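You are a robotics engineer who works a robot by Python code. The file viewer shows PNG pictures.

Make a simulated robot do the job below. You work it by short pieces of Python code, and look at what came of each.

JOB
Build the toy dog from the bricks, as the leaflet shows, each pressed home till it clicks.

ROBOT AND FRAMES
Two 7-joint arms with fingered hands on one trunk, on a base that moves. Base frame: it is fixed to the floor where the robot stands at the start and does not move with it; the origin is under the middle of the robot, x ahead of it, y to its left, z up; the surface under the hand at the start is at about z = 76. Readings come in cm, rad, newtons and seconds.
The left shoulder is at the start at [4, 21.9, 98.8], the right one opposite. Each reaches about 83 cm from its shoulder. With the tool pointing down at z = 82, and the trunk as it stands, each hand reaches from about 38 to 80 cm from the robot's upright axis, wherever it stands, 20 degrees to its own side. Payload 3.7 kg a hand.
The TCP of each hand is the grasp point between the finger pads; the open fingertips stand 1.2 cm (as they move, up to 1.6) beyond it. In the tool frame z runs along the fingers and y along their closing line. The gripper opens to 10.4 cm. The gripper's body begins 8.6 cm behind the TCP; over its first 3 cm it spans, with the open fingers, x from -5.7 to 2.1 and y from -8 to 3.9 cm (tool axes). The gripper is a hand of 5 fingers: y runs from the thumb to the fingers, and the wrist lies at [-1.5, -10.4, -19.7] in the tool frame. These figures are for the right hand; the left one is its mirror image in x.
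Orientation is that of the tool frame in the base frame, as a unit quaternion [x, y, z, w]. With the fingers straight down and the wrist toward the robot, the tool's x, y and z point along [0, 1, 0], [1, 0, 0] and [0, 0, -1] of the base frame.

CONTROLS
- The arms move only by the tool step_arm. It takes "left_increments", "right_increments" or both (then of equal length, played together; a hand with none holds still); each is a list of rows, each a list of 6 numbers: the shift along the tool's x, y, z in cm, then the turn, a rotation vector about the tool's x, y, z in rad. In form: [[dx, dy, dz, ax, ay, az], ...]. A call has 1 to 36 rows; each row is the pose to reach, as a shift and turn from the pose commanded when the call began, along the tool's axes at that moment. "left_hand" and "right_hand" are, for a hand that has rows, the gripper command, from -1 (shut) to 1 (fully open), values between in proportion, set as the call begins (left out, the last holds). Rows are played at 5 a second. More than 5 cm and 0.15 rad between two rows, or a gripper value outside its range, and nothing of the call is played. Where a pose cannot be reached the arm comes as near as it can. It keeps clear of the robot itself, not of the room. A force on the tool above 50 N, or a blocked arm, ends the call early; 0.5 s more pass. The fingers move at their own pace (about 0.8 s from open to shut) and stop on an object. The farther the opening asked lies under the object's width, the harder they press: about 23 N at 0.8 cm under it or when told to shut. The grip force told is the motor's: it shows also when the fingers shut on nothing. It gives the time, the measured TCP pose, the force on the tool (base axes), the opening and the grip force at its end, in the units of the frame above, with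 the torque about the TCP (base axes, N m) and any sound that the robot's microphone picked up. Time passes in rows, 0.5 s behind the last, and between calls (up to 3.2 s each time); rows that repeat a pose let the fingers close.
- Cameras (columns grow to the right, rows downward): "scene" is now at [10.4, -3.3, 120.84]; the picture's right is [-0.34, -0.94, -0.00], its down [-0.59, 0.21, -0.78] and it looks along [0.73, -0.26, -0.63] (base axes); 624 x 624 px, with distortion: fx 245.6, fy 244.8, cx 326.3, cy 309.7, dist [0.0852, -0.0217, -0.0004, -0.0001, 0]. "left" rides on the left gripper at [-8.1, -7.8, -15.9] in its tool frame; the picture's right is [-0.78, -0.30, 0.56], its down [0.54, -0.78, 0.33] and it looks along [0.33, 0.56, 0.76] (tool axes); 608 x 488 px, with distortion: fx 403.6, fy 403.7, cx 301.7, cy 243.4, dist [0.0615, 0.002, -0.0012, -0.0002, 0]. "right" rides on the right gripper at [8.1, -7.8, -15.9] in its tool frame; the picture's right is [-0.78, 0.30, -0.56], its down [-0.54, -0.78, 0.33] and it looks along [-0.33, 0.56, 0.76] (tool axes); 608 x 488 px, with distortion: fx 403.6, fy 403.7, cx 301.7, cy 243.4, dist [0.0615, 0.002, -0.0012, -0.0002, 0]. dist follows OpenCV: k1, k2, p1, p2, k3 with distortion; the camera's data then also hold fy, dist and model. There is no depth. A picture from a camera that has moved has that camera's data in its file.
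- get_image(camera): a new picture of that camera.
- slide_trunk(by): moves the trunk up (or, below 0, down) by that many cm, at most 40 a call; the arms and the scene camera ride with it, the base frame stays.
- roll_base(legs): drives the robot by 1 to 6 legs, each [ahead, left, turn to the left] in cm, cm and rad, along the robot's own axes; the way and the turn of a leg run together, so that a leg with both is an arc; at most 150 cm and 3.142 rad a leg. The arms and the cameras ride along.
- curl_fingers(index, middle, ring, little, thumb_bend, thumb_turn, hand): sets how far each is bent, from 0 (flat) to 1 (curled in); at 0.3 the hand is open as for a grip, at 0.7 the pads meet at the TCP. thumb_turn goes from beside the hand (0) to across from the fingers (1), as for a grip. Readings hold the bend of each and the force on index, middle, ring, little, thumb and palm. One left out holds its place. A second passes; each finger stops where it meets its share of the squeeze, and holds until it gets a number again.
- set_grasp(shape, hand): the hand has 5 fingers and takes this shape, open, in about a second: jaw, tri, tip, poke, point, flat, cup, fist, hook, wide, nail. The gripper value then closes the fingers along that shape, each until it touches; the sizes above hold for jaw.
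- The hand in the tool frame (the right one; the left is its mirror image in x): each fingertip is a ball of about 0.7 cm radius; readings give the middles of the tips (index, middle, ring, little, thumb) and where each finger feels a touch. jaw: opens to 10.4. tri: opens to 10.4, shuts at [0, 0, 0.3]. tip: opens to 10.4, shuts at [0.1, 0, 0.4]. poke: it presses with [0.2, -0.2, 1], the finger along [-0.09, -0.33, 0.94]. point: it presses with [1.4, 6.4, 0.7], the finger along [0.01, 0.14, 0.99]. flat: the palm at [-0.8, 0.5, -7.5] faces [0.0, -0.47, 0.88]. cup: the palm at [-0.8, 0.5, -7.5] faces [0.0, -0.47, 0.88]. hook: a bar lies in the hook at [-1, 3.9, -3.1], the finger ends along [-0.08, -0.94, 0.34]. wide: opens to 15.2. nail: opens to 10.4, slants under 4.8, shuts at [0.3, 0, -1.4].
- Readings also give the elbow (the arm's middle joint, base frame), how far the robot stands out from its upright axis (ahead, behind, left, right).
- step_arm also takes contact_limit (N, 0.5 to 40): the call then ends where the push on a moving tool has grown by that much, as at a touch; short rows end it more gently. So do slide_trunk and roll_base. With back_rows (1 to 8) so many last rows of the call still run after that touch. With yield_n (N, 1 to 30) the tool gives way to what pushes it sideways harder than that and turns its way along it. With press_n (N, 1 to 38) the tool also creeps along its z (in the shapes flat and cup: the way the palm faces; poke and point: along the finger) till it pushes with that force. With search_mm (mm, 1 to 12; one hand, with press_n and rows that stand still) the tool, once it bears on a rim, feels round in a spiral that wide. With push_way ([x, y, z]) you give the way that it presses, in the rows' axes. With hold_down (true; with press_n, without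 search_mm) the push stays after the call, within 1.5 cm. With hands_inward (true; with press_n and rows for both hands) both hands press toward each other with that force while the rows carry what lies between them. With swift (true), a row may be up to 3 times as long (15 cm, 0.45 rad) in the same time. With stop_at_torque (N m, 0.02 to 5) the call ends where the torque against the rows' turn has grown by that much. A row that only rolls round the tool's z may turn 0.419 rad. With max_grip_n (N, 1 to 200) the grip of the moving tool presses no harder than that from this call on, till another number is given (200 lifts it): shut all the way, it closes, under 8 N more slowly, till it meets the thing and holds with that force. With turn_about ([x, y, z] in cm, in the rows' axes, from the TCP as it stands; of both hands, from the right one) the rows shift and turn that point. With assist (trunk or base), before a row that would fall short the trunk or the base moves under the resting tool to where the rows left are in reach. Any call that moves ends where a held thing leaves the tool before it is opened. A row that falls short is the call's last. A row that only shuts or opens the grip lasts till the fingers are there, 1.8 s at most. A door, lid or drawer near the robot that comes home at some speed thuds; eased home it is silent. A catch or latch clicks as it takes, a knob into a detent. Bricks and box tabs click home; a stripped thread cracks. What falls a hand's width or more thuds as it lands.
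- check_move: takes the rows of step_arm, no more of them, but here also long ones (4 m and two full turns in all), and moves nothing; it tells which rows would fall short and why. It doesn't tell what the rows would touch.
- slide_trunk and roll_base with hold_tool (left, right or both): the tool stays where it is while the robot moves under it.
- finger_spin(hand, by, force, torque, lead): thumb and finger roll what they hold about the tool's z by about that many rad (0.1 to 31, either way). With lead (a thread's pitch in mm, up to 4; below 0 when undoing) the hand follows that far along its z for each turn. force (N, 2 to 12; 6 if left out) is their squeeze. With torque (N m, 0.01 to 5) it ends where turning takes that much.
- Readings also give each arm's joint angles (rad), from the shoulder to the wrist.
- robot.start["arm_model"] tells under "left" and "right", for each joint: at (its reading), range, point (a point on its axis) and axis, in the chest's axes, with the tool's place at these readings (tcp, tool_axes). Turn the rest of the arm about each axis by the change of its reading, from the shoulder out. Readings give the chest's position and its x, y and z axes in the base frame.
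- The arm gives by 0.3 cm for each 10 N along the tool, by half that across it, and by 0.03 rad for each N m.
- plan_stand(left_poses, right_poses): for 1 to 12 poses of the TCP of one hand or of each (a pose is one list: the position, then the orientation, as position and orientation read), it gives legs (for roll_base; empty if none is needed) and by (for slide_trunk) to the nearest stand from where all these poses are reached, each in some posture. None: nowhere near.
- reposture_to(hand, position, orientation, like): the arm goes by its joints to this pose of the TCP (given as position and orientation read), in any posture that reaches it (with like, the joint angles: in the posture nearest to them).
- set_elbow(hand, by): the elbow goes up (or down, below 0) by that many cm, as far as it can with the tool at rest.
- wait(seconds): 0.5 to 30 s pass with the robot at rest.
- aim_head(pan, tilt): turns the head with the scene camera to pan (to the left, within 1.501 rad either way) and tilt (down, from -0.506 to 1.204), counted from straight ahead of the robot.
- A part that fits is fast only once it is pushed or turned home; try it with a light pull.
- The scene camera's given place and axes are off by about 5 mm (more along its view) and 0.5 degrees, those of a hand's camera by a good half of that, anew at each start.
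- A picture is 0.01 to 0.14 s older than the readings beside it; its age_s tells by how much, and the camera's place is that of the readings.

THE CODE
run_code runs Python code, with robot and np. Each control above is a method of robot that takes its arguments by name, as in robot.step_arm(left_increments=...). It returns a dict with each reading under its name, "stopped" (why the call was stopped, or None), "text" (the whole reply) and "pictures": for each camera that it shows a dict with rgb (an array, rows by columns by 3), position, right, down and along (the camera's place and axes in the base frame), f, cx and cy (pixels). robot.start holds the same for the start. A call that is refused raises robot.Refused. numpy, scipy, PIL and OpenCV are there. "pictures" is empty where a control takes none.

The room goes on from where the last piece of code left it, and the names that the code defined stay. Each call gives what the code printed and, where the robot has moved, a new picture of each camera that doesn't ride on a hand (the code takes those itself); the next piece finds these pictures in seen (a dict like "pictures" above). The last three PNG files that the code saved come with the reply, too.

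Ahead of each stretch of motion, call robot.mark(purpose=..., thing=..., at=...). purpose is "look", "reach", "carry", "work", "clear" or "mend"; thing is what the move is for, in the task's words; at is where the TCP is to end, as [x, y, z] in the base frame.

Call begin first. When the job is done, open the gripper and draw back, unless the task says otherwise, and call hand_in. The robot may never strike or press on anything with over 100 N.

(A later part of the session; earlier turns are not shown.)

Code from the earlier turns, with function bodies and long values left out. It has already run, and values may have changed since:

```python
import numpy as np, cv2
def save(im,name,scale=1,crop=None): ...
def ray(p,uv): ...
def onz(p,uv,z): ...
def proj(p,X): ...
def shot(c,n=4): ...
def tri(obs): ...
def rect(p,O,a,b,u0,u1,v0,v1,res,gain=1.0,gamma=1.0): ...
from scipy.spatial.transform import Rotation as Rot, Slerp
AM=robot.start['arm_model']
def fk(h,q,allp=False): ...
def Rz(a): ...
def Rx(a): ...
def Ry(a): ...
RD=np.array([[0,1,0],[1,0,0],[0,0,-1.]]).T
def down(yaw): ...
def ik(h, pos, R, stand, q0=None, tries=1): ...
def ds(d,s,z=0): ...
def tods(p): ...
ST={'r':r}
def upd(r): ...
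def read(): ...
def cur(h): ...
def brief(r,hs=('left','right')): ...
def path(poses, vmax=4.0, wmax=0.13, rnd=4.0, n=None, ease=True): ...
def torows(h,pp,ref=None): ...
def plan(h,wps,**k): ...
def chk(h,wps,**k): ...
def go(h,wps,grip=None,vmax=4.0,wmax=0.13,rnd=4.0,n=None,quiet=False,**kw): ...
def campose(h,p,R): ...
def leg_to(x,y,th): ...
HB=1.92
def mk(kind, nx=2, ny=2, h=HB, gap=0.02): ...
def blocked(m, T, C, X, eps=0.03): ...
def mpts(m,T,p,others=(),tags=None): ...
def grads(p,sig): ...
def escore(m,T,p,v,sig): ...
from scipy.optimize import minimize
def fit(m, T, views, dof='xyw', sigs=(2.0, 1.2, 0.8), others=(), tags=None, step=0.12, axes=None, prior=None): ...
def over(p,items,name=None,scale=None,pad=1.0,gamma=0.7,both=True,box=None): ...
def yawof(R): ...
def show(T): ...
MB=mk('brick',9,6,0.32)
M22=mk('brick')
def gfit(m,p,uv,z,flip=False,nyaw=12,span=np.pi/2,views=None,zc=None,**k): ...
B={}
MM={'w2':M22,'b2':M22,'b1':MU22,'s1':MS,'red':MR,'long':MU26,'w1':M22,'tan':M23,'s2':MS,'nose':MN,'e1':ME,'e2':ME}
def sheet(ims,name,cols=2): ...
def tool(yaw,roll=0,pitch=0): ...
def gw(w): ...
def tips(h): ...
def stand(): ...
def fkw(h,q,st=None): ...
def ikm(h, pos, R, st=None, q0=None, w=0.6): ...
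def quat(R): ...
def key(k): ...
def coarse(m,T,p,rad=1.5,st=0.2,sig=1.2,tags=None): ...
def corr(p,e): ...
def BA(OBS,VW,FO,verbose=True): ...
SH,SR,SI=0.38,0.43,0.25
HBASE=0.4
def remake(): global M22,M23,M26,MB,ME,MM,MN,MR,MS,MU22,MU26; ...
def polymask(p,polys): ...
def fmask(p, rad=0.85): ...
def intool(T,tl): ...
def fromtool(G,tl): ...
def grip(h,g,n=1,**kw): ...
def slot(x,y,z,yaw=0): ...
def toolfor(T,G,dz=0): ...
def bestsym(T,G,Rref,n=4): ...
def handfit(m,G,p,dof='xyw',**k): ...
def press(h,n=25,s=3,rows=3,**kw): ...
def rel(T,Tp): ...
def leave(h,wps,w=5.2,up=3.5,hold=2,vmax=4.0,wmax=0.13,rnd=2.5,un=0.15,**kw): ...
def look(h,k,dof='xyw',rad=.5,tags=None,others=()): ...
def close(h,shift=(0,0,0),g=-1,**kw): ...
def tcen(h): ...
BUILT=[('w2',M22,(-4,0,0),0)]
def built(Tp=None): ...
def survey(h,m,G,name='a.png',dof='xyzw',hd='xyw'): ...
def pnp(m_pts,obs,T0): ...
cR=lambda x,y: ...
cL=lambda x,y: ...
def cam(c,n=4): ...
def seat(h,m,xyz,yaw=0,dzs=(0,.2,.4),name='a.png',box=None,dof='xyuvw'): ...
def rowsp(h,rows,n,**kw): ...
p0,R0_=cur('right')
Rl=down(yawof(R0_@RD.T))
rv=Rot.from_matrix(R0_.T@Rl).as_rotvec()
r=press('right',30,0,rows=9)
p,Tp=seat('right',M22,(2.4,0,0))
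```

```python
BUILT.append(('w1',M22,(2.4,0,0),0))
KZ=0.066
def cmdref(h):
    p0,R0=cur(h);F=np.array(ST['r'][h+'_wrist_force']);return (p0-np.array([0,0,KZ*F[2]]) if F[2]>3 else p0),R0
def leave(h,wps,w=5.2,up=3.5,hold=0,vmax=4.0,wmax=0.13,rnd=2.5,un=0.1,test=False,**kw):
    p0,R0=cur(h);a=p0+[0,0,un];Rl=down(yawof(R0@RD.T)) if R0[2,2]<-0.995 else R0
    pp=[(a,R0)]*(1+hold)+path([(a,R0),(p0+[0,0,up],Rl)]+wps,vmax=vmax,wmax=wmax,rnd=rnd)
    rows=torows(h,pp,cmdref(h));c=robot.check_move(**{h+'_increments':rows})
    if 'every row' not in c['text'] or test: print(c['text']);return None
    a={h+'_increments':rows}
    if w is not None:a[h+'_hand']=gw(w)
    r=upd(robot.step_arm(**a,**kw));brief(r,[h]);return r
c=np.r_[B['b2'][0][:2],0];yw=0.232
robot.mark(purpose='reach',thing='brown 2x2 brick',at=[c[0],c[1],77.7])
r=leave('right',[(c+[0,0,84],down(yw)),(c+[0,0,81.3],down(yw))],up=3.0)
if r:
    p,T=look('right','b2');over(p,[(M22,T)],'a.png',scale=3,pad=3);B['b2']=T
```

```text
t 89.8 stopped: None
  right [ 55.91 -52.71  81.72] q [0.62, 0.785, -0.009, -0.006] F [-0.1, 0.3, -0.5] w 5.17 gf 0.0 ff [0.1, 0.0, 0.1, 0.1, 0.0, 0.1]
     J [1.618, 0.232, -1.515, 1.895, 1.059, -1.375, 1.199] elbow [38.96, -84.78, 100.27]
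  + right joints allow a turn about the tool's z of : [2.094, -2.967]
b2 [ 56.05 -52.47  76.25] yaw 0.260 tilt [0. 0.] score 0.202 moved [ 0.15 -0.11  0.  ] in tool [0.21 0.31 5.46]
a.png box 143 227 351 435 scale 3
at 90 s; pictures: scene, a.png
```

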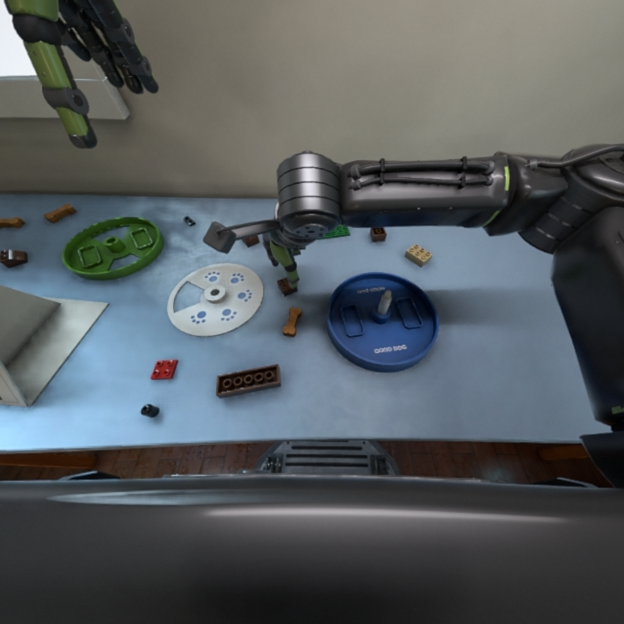

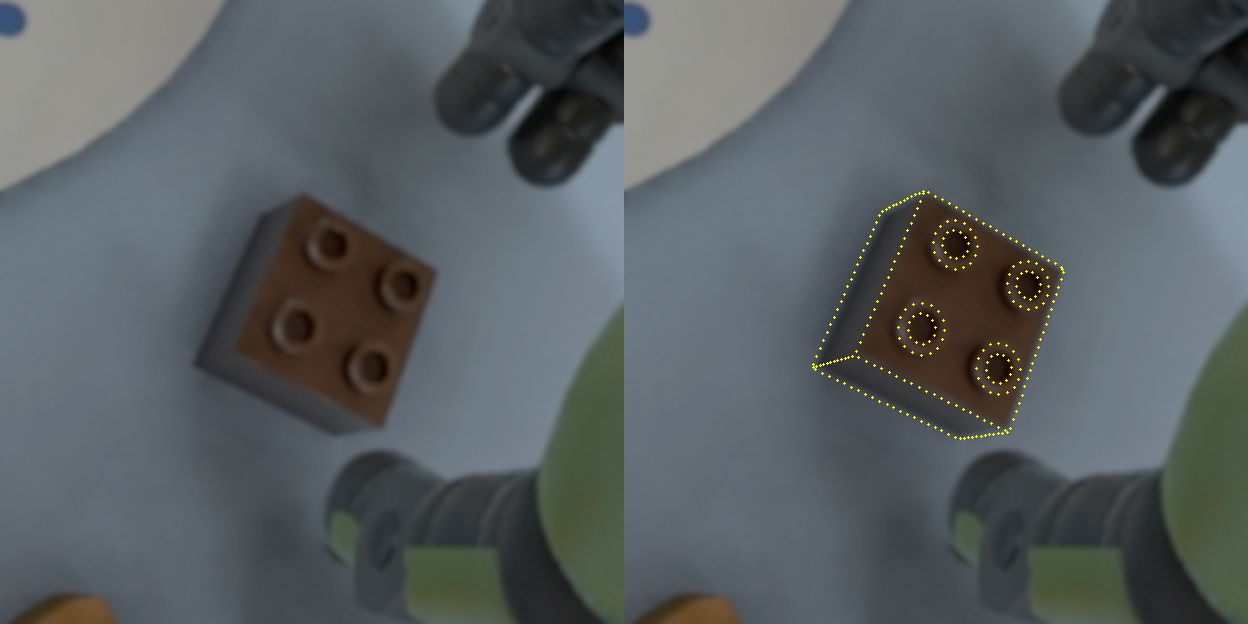

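```python
ZT=76.17
def setz(k,z): B[k]=(np.r_[B[k][0][:2],z],B[k][1])
for k in['b2','s1','red','tan','e1','nose','s2']: setz(k,ZT)
for k in['b1','long']: setz(k,ZT+HB+SH)
def descend(h,k,yw,z,off=(0,0),name='a.png'):
    T=B[k];sx=1 if h=='right' else -1;R=down(yw);c=np.r_[T[0][:2],0]+R@[off[0],off[1]+0.08,0];p0,_=cur(h)
    wp=[(c+[0,0,max(z+2.2,min(p0[2]-.6,z+3))],R),(c+[0,0,z],R)]
    r=go(h,wp,vmax=1.7,rnd=1.0);p,T=look(h,k,rad=.3);B[k]=T
    over(p,[(MM[k],T)],name,scale=3,pad=2.5);return p,T
def take(h,k,**kw):
    r=close(h,**kw);r=ST['r']
    p=fmask(cam(h));T2,s=fit(MM[k],B[k],[p],'xyw',sigs=(1.5,.8));G=intool(T2,cur(h));print('G',G[0],'yaw %.3f'%yawof(G[1]),'touch centre %.2f'%tcen(h));return G
p,T=look('right','b2');B['b2']=T
p,T=descend('right','b2',yawof(T[1]),ZT+1.45)
g=intool(T,cur('right'))[0]
if abs(g[0])<.35 and abs(g[1])<.6 and g[2]<1.65:
    G=take('right','b2')
    TG=bestsym(slot(2.4,0,HB),G,down(-0.08));ph,Rh=toolfor(TG,G,0.9)
    robot.mark(purpose='carry',thing='brown 2x2 brick',at=list(map(float,toolfor(TG,G)[0])))
    p0,R0_=cur('right');wp=[(p0+[0,0,4.5],R0_),(ph+[0,0,2.5],Rh),(ph,Rh)]
    c=chk('right',wp,vmax=3,rnd=2.5)
    if 'every row' in c['text']:
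        r=go('right',wp,vmax=3,rnd=2.5);p,G2,Tp=survey('right',M22,G,'b.png');print(show(rel(fromtool(G2,cur('right')),Tp)))
```

```text
b2 [ 56.08 -52.5   76.17] yaw 0.261 tilt [0. 0.] score 0.206 moved [ 0.03 -0.02  0.  ] in tool [0.18 0.34 5.54]
t 91.0 stopped: None
  right [ 56.27 -52.46  77.4 ] q [0.61, 0.792, -0.002, -0.003] F [0.3, 0.0, -0.5] w 5.17 gf 0.0 ff [0.1, 0.1, 0.0, 0.1, 0.1, 0.0]
     J [1.532, 0.237, -1.574, 1.901, 0.937, -1.309, 1.21] elbow [39.16, -85.1, 97.51]
  + right joints allow a turn about the tool's z of : [2.269, -2.967]
b2 [ 56.22 -52.47  76.17] yaw 0.242 tilt [0. 0.] score 0.193 moved [0.14 0.03 0.  ] in tool [ 0.   -0.04  1.23]
a.png box 179 214 399 436 scale 3
t 92.5 stopped: None
  right [ 56.27 -52.48  77.43] q [0.61, 0.792, -0.002, -0.003] F [0.3, 0.7, 0.9] w 2.68 gf 23.2 ff [7.5, 7.6, 0.1, 0.1, 15.2, 0.0]
     J [1.534, 0.237, -1.574, 1.901, 0.939, -1.309, 1.21] elbow [39.16, -85.1, 97.51]
  + left_mean force : [0.2, -0.05, -0.18]
  + right_mean force : [-0.11, -0.04, 0.23]
  + right_touch : [[0.89, 1.52, 0.35], [-0.84, 1.48, 0.37], None, None, [0.07, -1.71, 0.27]]
  + right joints allow a turn about the tool's z of : [2.269, -2.967]
G [-0.    0.02  1.26] yaw 1.571 touch centre -0.10
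12 rows: every row is in reach
right fingertips at the last pose, as now bent (base frame): [[75.6, -65.1, 80.4], [75.5, -66.9, 80.3], [72.8, -68.4, 86.5], [72.6, -69.5, 87.2], [71.5, -65.7, 80.5]]
t 95.4 stopped: None
  right [ 73.64 -66.13  80.71] q [0.732, 0.681, -0.001, 0.0] F [0.2, 0.0, 0.0] w 2.34 gf 22.8 ff [11.0, 11.4, 0.1, 0.1, 22.5, 0.0]
     J [1.571, 0.211, -1.508, 1.196, 1.073, -1.18, 0.864] elbow [39.2, -84.36, 99.14]
  + right_touch : [[0.85, 1.55, 0.39], [-0.88, 1.42, 0.41], None, None, [-0.02, -1.7, 0.33]]
  + right joints allow a turn about the tool's z of : [1.222, -1.222]
in hand [-0.02 -0.04  1.26] yaw 1.581 was [-0.    0.02  1.26] touch -0.11
plate [ 74.01 -63.94  76.06] yaw -1.649 tilt [0. 0.] 0.205
b.png box 1 161 351 473 scale 3
[ 2.24 -0.24  2.99] yaw 1.566 tilt [-0.   -0.01]
at 95 s; pictures: scene, a.png
```

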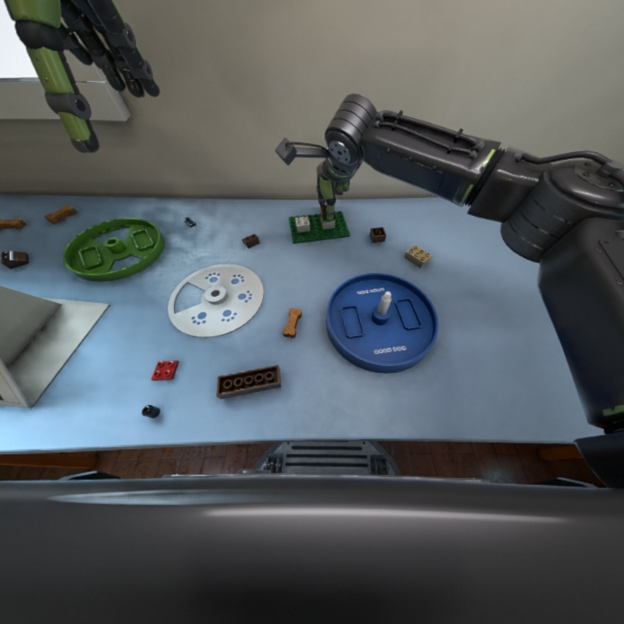

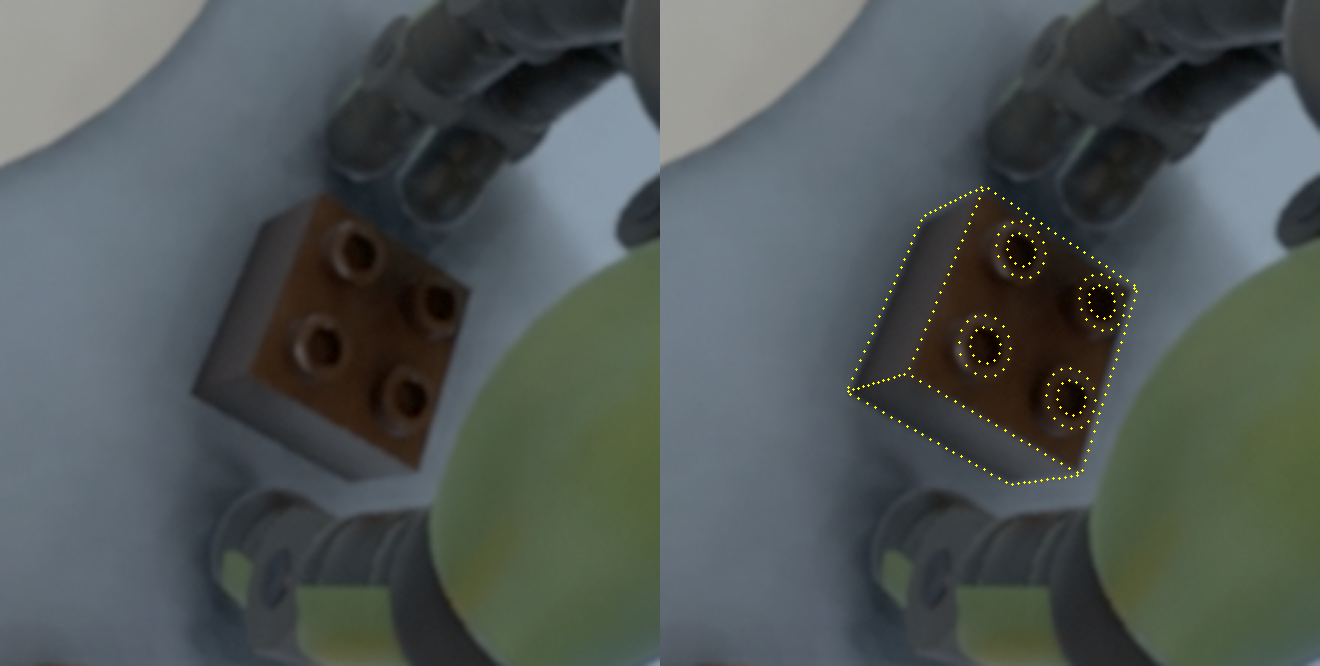

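```python
def align(h,G,Tp,xyz,yaw,dz,n=2,sym=4):
    B['plate']=Tp;TG=bestsym(slot(*xyz,yaw),G,cur(h)[1],sym);ph,Rh=toolfor(TG,G,dz);print('shift',ph-cur(h)[0],'turn',Rot.from_matrix(Rh@cur(h)[1].T).as_rotvec()*100)
    return go(h,[(ph,Rh)],n=n)
r=align('right',G2,Tp,(2.4,0,HB),0,0.55)
p,G2,Tp=survey('right',M22,G2,'a.png');print(show(rel(fromtool(G2,cur('right')),Tp)))
over(p,[(M22,fromtool(G2,cur('right'))),(MB,Tp)]+built(Tp),'b.png',scale=5,box=(210,245,380,420),gamma=.55);
```

```text
shift [ 0.24 -0.18 -0.52] turn [0.42 0.52 0.44]
t 96.2 stopped: None
  right [ 73.97 -66.09  80.28] q [0.733, 0.68, -0.003, -0.006] F [-0.4, -0.9, 0.9] w 2.33 gf 23.3 ff [11.0, 11.4, 0.1, 0.0, 22.8, 0.0]
     J [1.564, 0.201, -1.506, 1.162, 1.082, -1.173, 0.841] elbow [39.89, -84.15, 99.0]
  + right_touch : [[0.92, 1.4, 0.43], [-0.96, 1.34, 0.38], None, None, [-0.02, -1.74, 0.42]]
  + right joints allow a turn about the tool's z of : [1.222, -1.222]
in hand [-0.03 -0.04  1.26] yaw 1.570 was [-0.02 -0.04  1.26] touch -0.18
plate [ 74.12 -63.8   76.03] yaw -1.653 tilt [0. 0.] 0.205
a.png box 0 159 355 478 scale 3
[ 2.32 -0.02  2.59] yaw 1.579 tilt [0.   0.01]
b.png box 210 245 380 420 scale 5
at 96 s; pictures: scene, b.png
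```

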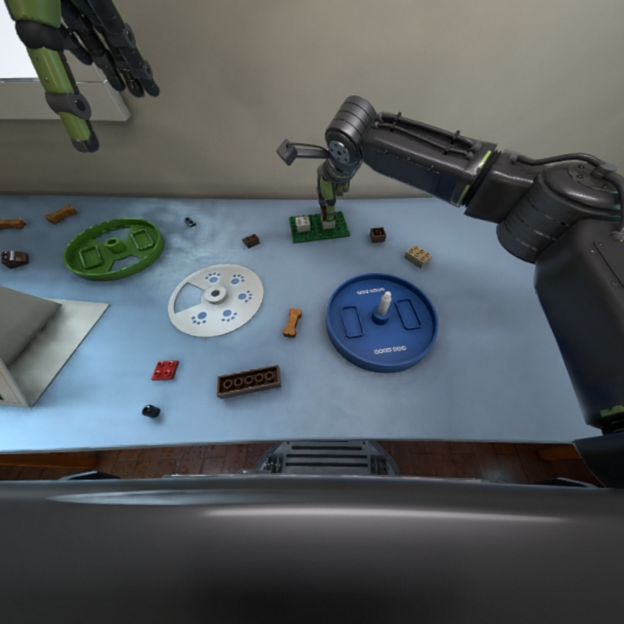

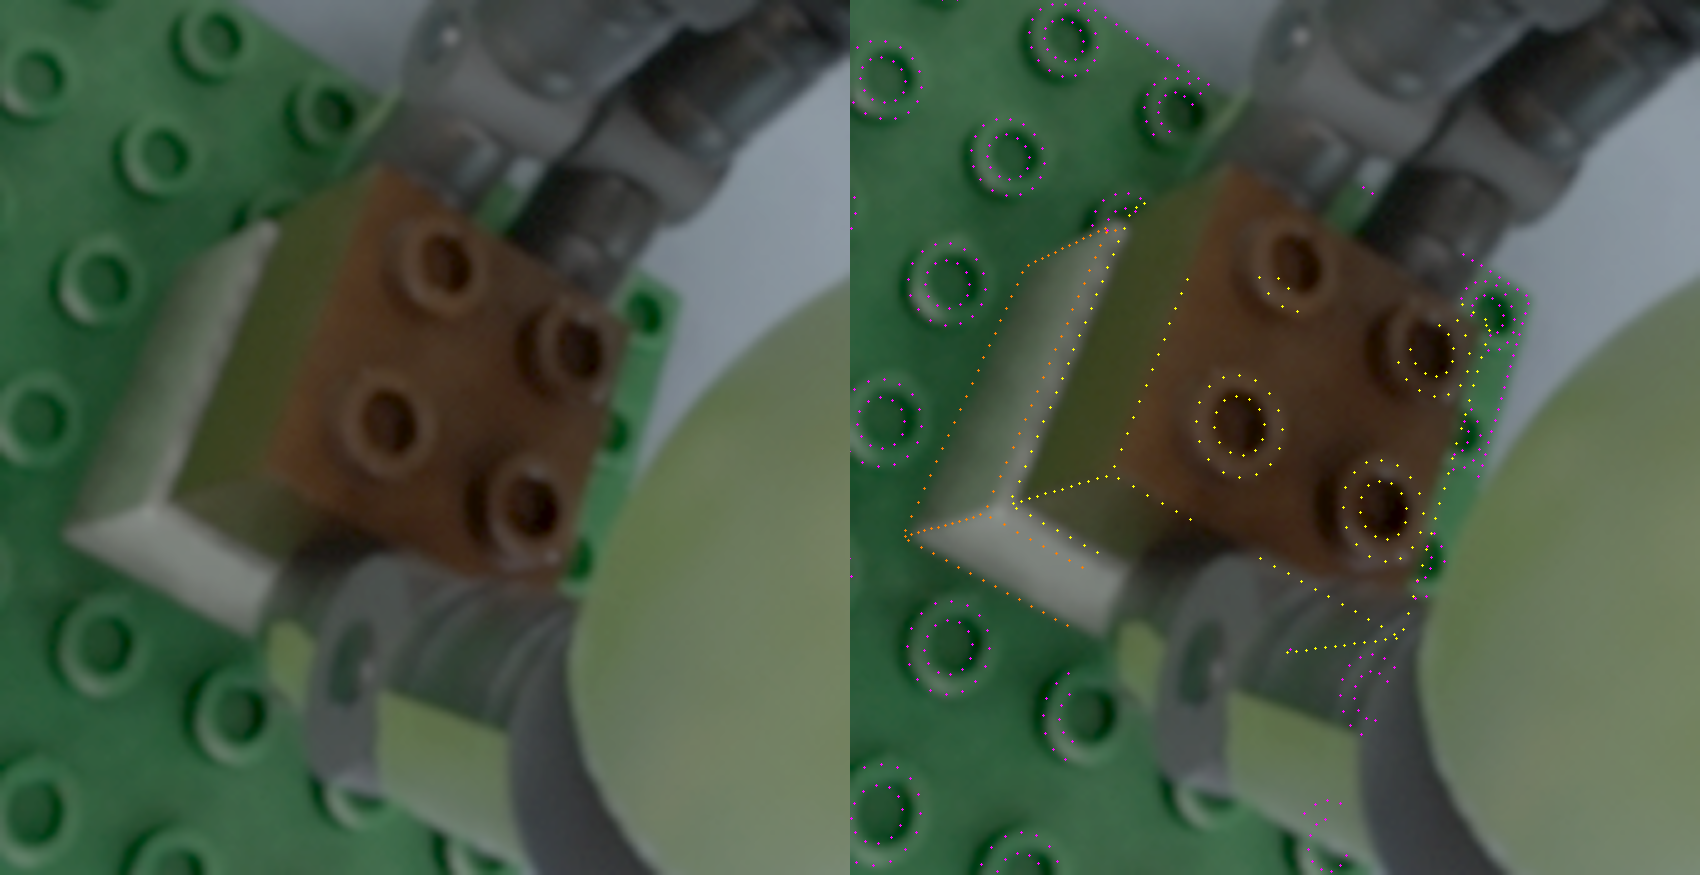

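```python
Tq,s=fit(MB,Tp,[p],'xyzuvw',sigs=(.8,),tags=[1,2],others=built(Tp)+[(M22,fromtool(G2,cur('right')))]);print('studs only',show(Tq))
def dims(p,Tq,xyz):
    global SH
    def f(x):
        global SH
        SH=x[2];m=mk('brick',2,2,x[1],gap=x[0]);T=(Tq[0]+Tq[1]@[xyz[0],xyz[1],HBASE+x[3]],Tq[1])
        return -escore(m,T,p,mpts(m,T,p),0.8)/mpts(m,T,p).sum()
    s=minimize(f,[0.02,1.92,0.38,0],method='Nelder-Mead',options=dict(initial_simplex=np.array([0.02,1.92,.38,0])+np.vstack([np.zeros(4),np.eye(4)*.05]),xatol=3e-3,fatol=1e-5));SH=0.38
    return s.x,-s.fun
print(dims(p,Tq,(-4,0)))
over(p,[built(Tq)[0],(MB,Tq)],'a.png',scale=7,box=(80,160,210,300),gamma=.6);
```

```text
studs only [ 74.14 -63.84  76.02] yaw -1.658 tilt [-0.01  0.03]
(array([0.01, 1.95, 0.39, 0.29]), np.float64(0.272326045415284))
a.png box 80 160 210 300 scale 7
at 96 s; pictures: a.png
```

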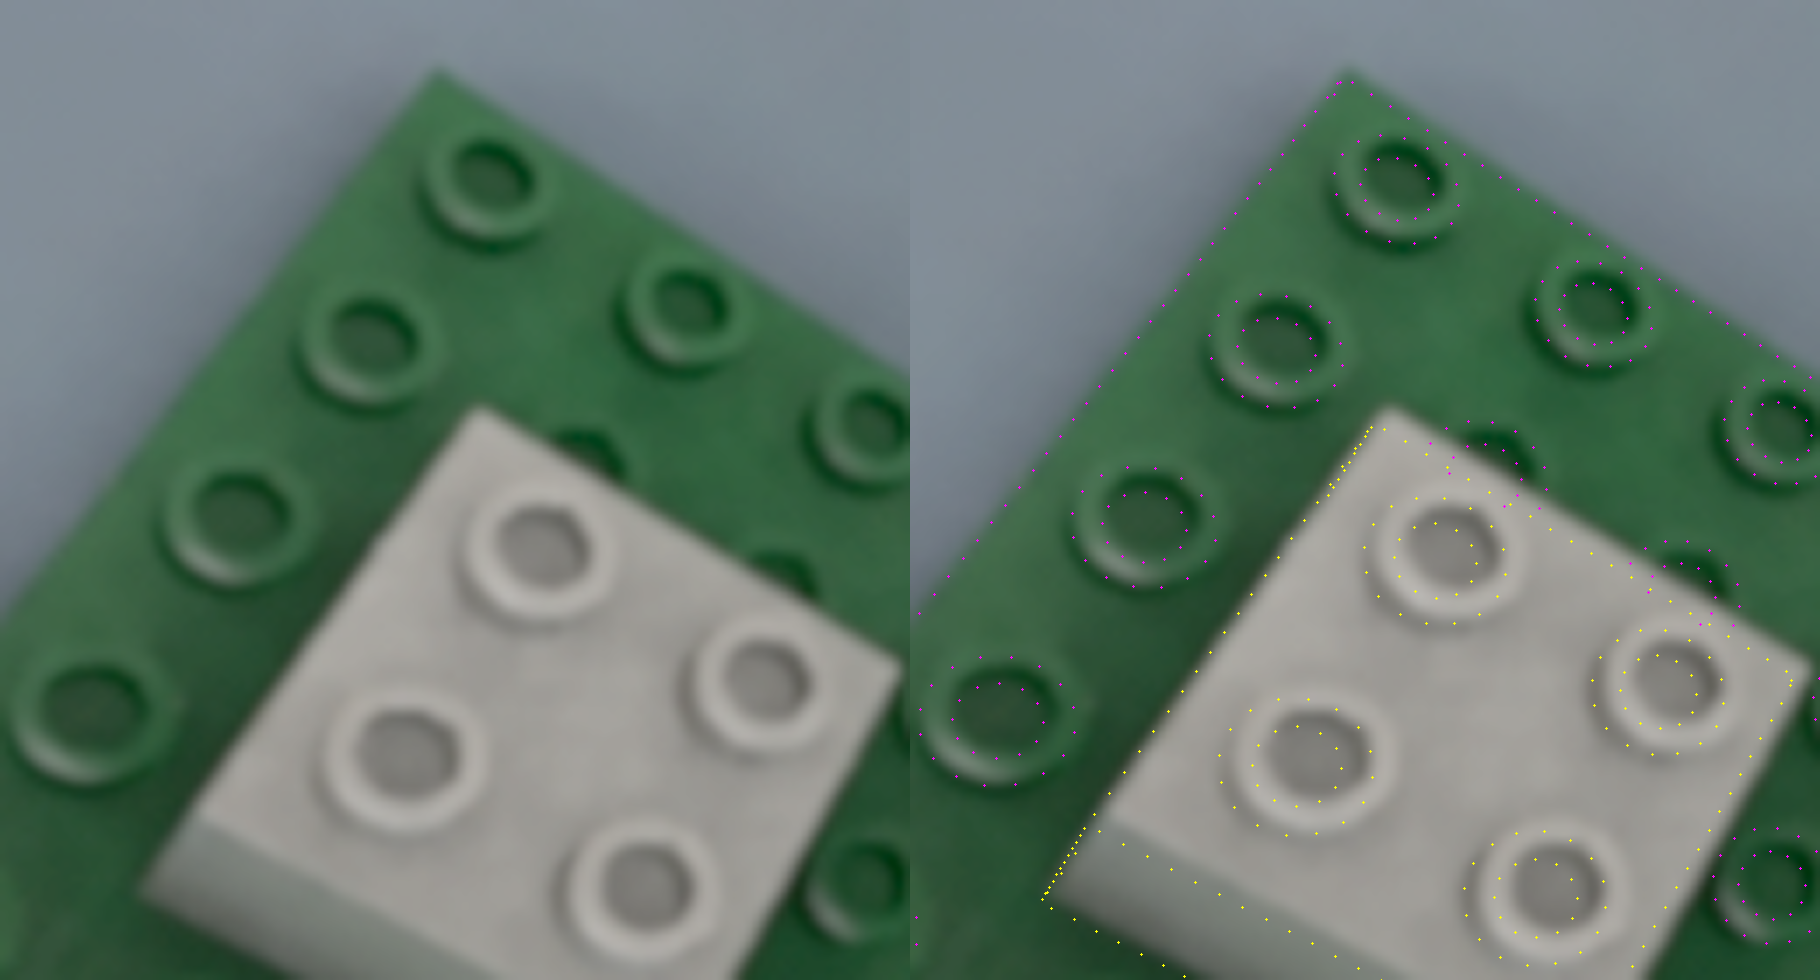

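```python
SR,SI,SH=0.46,0.28,0.36;remake()
MM.update(w1=M22,w2=M22);BUILT=[('w2',M22,(-4,0,0),0),('w1',M22,(2.4,0,0),0)]
def gfitall(Tp,views,held=(),dof='xyzw',sigs=(1.2,.8),wb=2.0):
    T=Tp
    for sig in sigs:
        its=[(MB,T)]+built(T);vs=[[mpts(m,Ti,p,[o for j,o in enumerate(its) if j!=i and j>0]+list(held)) for i,(m,Ti) in enumerate(its)] for p in views]
        # hide studs and faces covered by the brick above
        T0=T
        def mkT(x):
            d=np.zeros(6)
            for k,c in zip(x,dof): d['xyzuvw'.index(c)]=k
            return (T0[0]+d[:3],Rot.from_rotvec(d[3:]/6).as_matrix()@T0[1])
        def f(x):
            Tx=mkT(x);its=[(MB,Tx)]+built(Tx)
            return -sum((1 if i==0 else wb)*escore(m,Ti,p,v[i],sig) for p,v in zip(views,vs) for i,(m,Ti) in enumerate(its) if v[i].sum()>0)
        n=len(dof);s=minimize(f,np.zeros(n),method='Nelder-Mead',options=dict(initial_simplex=np.vstack([np.zeros(n),np.eye(n)*0.1]),xatol=3e-3,fatol=3e-3,maxfev=500));T=mkT(s.x)
    return T
Th=fromtool(G2,cur('right'))
for dof in('xyzw','xyzuvw'):
    Tq=gfitall(Tp,[p],[(M22,Th)],dof);G3,Th,_=handfit(M22,G2,p);print(dof,show(Tq),'| rel',show(rel(Th,Tq)))
    if dof=='xyzw':Tp=Tq
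sheet([over(p,[(M22,Th),(MB,Tp)]+built(Tp),scale=4,box=(90,200,380,420),gamma=.55,both=False)],'b.png',1);
```

```text
xyzw [ 74.13 -63.81  76.2 ] yaw -1.655 tilt [0. 0.] | rel [ 2.33 -0.02  2.42] yaw 1.577 tilt [0.   0.01]
xyzuvw [ 74.12 -63.81  76.2 ] yaw -1.655 tilt [ 0.01 -0.  ] | rel [ 2.33 -0.03  2.42] yaw 1.577 tilt [ 0.   -0.01]
at 96 s; pictures: b.png
```

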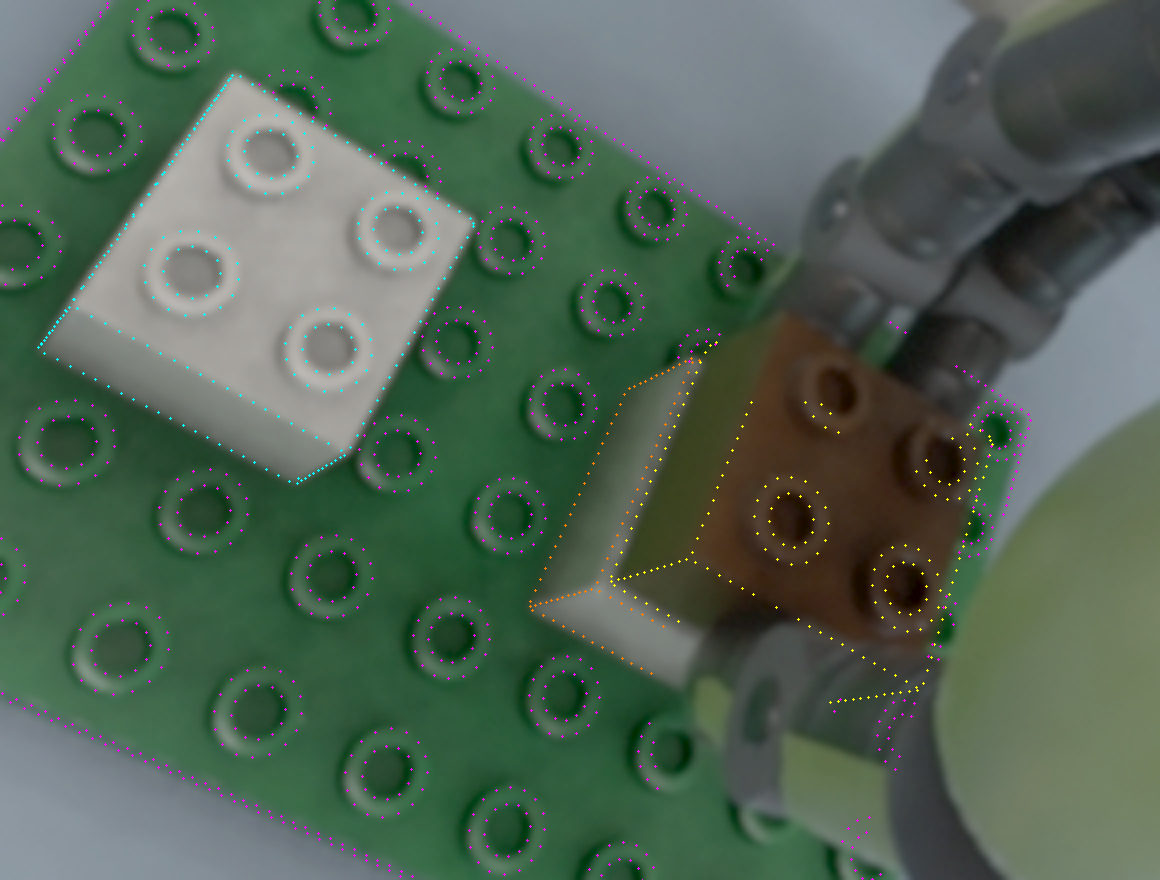

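```python
B['plate']=Tp;G=G3
def survey(h,m,G,name='a.png',dof='xyzw',hd='xyw',box=None,htags=None):
    p=fmask(cam(h,6));G2,Th,s=handfit(m,G,p,hd,tags=htags)
    print('in hand',G2[0],'yaw %.3f'%yawof(G2[1]),'was',G[0],'touch %.2f'%tcen(h))
    T=coarse(MB,B['plate'],p,rad=.4,st=.1);T=gfitall(T,[p],[(m,Th)],dof);print('plate',show(T),'| rel',show(rel(Th,T)))
    box=box or ((170,215,400,440) if h=='right' else (205,215,435,440))
    over(p,[(m,Th),(MB,T)]+built(T),name,scale=4,box=box,gamma=.55);return p,G2,T
def seat(h,m,xyz,yaw=0,dzs=(0,.2,.4),name='a.png',box=None,dof='xyuvw'):
    p=fmask(cam(h,6));Tp=B['plate'];mkT=lambda Tp:(Tp[0]+Tp[1]@(np.array(xyz)+[0,0,HBASE]),Tp[1]@Rz(yaw))
    Tp=coarse(MB,Tp,p,rad=.4,st=.1);Tp=gfitall(Tp,[p],[(m,mkT(Tp))]);print('plate',show(Tp));T0=mkT(Tp)
    for dz in dzs:
        T,s=fit(m,(T0[0]+[0,0,dz],T0[1]),[p],dof,sigs=(1.5,.8));print(dz,show(rel(T,Tp)),round(s,4),'tool',intool(T,cur(h))[0])
    over(p,[(m,T0),(MB,Tp)]+built(Tp),name,scale=4,box=box or ((170,215,400,440) if h=='right' else (205,215,435,440)),gamma=.55);return p,Tp
robot.mark(purpose='work',thing='brown 2x2 brick',at=[74.0,-66.15,79.8])
r=rowsp('right',[[-0.04,0,0,0,0,0]]*9,27)
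p,Tp=seat('right',M22,(2.4,0,HB))
```

```text
t 98.3 stopped: None
  right [ 74.05 -66.14  79.6 ] q [0.733, 0.68, 0.007, 0.0] F [-2.5, -1.1, 26.0] w 2.44 gf 23.1 ff [11.6, 13.0, 0.0, 0.0, 26.6, 0.1]
     J [1.541, 0.204, -1.506, 1.166, 1.052, -1.145, 0.855] elbow [39.5, -84.19, 98.02]
  + left_mean force : [0.0, -0.16, -0.02]
  + right_mean force : [-1.54, -0.73, 20.53]
  + right_touch : [[0.92, 1.39, 0.27], [-0.84, 1.28, 0.31], None, None, [0.0, -1.76, 0.24]]
  + right joints allow a turn about the tool's z of : [1.222, -1.222]
  + heard : click
plate [ 74.14 -63.86  76.19] yaw -1.653 tilt [0. 0.]
0 [2.44 0.05 1.92] yaw 0.007 tilt [-0.02 -0.01] 0.1866 tool [-0.17 -0.06  1.08]
0.2 [ 2.37 -0.05  2.12] yaw -0.003 tilt [-0.03 -0.01] 0.1835 tool [-0.1  -0.16  0.88]
0.4 [ 2.3  -0.14  2.32] yaw -0.011 tilt [-0.04 -0.01] 0.1783 tool [-0.03 -0.25  0.68]
a.png box 170 215 400 440 scale 4
at 98 s; pictures: scene, a.png
```

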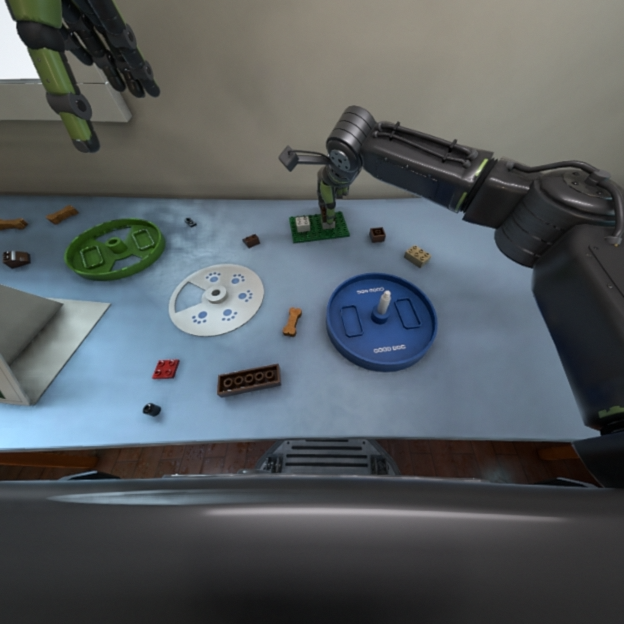

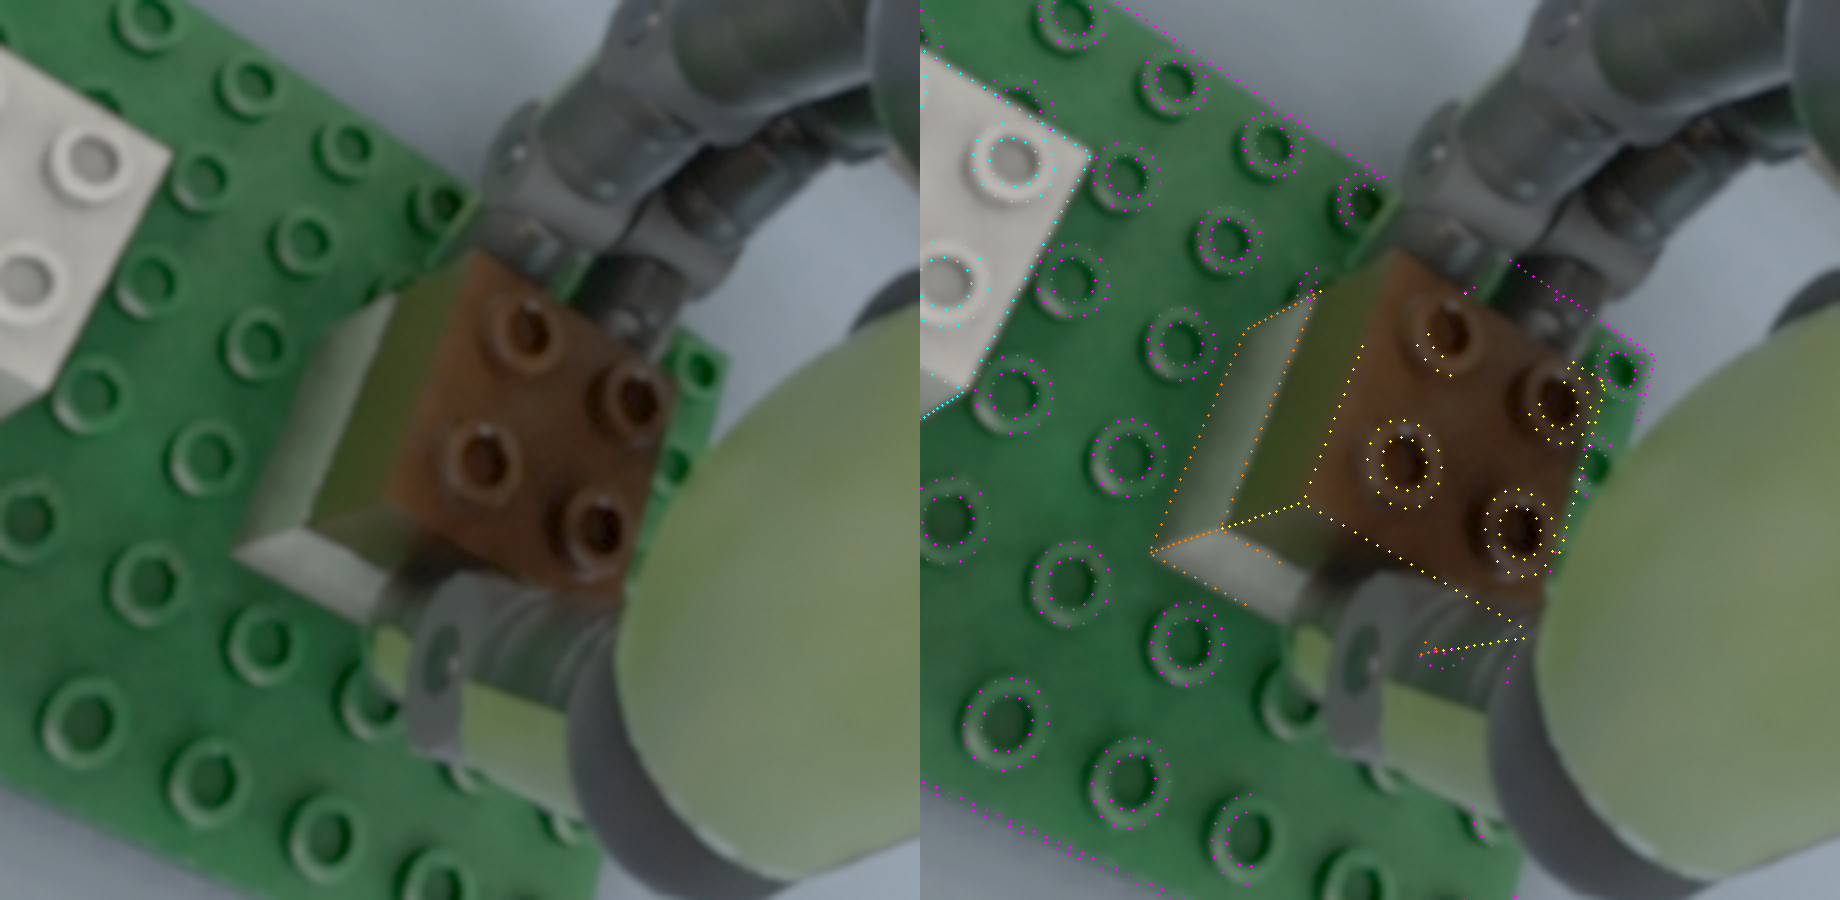

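```python
B['plate']=Tp;BUILT.append(('b2',M22,(2.4,0,HB),0))
def frame(z,y):
    z=np.array(z,float);z/=np.linalg.norm(z);y=np.array(y,float);y-=z*(y@z);y/=np.linalg.norm(y);return np.array([np.cross(y,z),y,z]).T
def margin(h,q):
    rg=np.array(AM[h]['range']);return np.minimum(q-rg[:,0],rg[:,1]-q)
def track(h,pp,q,st=None):
    # follow a path with least joint change; gives worst error, least margin, last posture
    st=st or stand();we=0;wm=9;Q=[]
    for p_,R_ in pp:
        e,q=ik(h,p_,R_,st,q);we=max(we,e);wm=min(wm,margin(h,q).min());Q.append(q)
    return we,wm,np.array(Q)
st=stand();Rb_=Rz(st[2]);o=np.array([st[0],st[1],0])
def rb(x,y,z): return o+Rb_@[x,y,0]+[0,0,z]
qR=ik('right',B['b1'][0]+[0,0,3],down(-0.127),st,ST['r']['right_joint angles'])[1]
qL=np.array(ST['r']['left_joint angles'])
res=[]
for Hx,Hz in((50,95),(52,103)):
  for el in(-0.3,0,0.3):
    for a in(-np.pi/2,-np.pi/4,0,np.pi/4,np.pi/2):
      for sg in(1,-1):
        b=a+sg*np.pi/2
        if abs(b)>1.6: continue
        u=Rb_@[0,np.cos(el),np.sin(el)];f=Rb_@[1,0,0];w=np.cross(f,u)
        RR=frame(u,np.cos(a)*f+np.sin(a)*w);RL=frame(-u,np.cos(b)*f+np.sin(b)*w);H=rb(Hx,0,Hz)
        eR,mR,QR=track('right',path([(B['b1'][0]+[0,0,3],down(-0.127)),(H,RR)],n=5,ease=False),qR)
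        eL,mL,QL=track('left',path([cur('left'),(H,RL),(slot(-4,0,5)[0],down(-0.08))],n=8,ease=False,rnd=.1),qL)
        res.append((max(eR,eL),min(mR,mL),Hx,Hz,el,a,b,np.abs(np.diff(QR,axis=0)).sum(),np.abs(np.diff(QL,axis=0)).sum(),QR[-1],mR,mL))
for x in sorted(res,key=lambda x:(x[0]>0.1,-x[1]))[:14]: print(np.round(x[:9],2),x[9],np.round(x[10:],2))
```

```text
[  0.     0.47  52.   103.     0.     1.57   0.     7.87   8.09] [ 0.82  0.14 -0.26  1.36  2.39 -1.06 -1.24] [0.47 0.5 ]
[  0.     0.46  52.   103.     0.3   -1.57   0.     4.03   5.89] [ 1.39  0.65 -1.02  1.51  2.24 -1.09  2.32] [0.47 0.46]
[  0.     0.46  52.   103.     0.3    1.57   0.     4.18   5.89] [ 1.13  0.46 -1.21  1.28  0.66  1.14  0.94] [0.61 0.46]
[  0.     0.46  52.   103.    -0.3    1.57   0.     6.5   10.13] [ 0.99  0.34 -0.46  1.38  2.34 -1.03 -1.08] [0.52 0.46]
[ 0.    0.45 50.   95.   -0.3   0.79 -0.79  4.59  7.56] [ 0.79  0.64 -0.69  1.84  1.96 -0.4  -0.08] [0.64 0.45]
[  0.     0.42  52.   103.     0.    -1.57   0.     3.53   8.09] [ 1.57  0.58 -1.08  1.42  2.08 -1.33  2.48] [0.42 0.5 ]
[ 0.    0.42 50.   95.    0.3  -1.57  0.    3.93  7.18] [ 1.23  0.72 -1.07  1.64  2.22 -0.97  2.22] [0.56 0.42]
[ 0.    0.42 50.   95.    0.3   1.57  0.    4.71  7.18] [ 0.95  0.44 -1.16  1.25  0.53  1.24  0.92] [0.59 0.42]
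[  0.     0.41  52.   103.    -0.3    0.79  -0.79   3.63   7.13] [ 1.04  0.65 -0.76  1.77  1.9  -0.42  0.16] [0.7  0.41]
[ 0.    0.4  50.   95.    0.    0.79 -0.79  3.54  6.79] [ 1.17  0.79 -1.44  1.78  1.1   0.55  1.09] [0.63 0.4 ]
[ 0.    0.38 50.   95.    0.   -1.57  0.    3.47  9.22] [ 1.41  0.67 -1.12  1.62  2.03 -1.18  2.45] [0.52 0.38]
[ 0.    0.38 50.   95.    0.    1.57  0.    4.47  9.22] [ 1.28  0.62 -1.57  1.37  0.69  1.13  0.87] [0.62 0.38]
[  0.     0.38  52.   103.     0.    -0.79   0.79   2.76   8.31] [ 1.44  0.73 -1.05  1.8   1.62 -0.88  2.2 ] [0.71 0.38]
[  0.     0.37  52.   103.     0.     0.79  -0.79   5.11   6.02] [ 0.75  0.41 -0.48  1.76  2.01 -0.41 -0.1 ] [0.67 0.37]
at 98 s; pictures: none, as the robot has not moved
```

```python
c=np.r_[B['b1'][0][:2],0];yw=-0.127
robot.mark(purpose='reach',thing='brown 2x2 brick',at=[c[0],c[1],78.0])
r=leave('right',[(c+[0,0,84.0],down(yw)),(c+[0,0,81.5],down(yw))],up=3.6,hold=1)
if r:
    p,T=look('right','b1');B['b1']=T
    if np.linalg.norm(T[0][:2]-c[:2])<0.6:
        p,T=descend('right','b1',yawof(T[1]),78.0)
```

```text
t 101.1 stopped: None
  right [ 65.9  -76.42  81.62] q [0.749, 0.663, -0.009, -0.007] F [0.0, 0.5, -0.5] w 5.18 gf 0.0 ff [0.0, 0.0, 0.1, 0.0, 0.0, 0.0]
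     J [1.574, 0.599, -1.47, 1.588, 1.101, -1.262, 0.887] elbow [32.15, -94.08, 98.46]
  + right joints allow a turn about the tool's z of : [2.094, -1.745]
b1 [ 65.93 -76.51  78.47] yaw -0.113 tilt [-0. -0.] score 0.223 moved [ 0.19 -0.14  0.  ] in tool [-0.08  0.11  3.15]
t 102.4 stopped: None
  right [ 65.96 -76.52  77.94] q [0.746, 0.666, 0.002, 0.001] F [0.2, -0.3, -0.4] w 5.18 gf 0.0 ff [0.0, 0.0, 0.1, 0.0, 0.1, 0.0]
     J [1.499, 0.616, -1.489, 1.618, 1.011, -1.189, 0.923] elbow [31.91, -94.28, 96.39]
  + right joints allow a turn about the tool's z of : [2.094, -1.92]
b1 [ 65.97 -76.57  78.47] yaw -0.112 tilt [-0. -0.] score 0.200 moved [ 0.04 -0.05  0.  ] in tool [-0.05  0.02 -0.53]
a.png box 180 215 397 435 scale 3
at 102 s; pictures: scene, a.png
```

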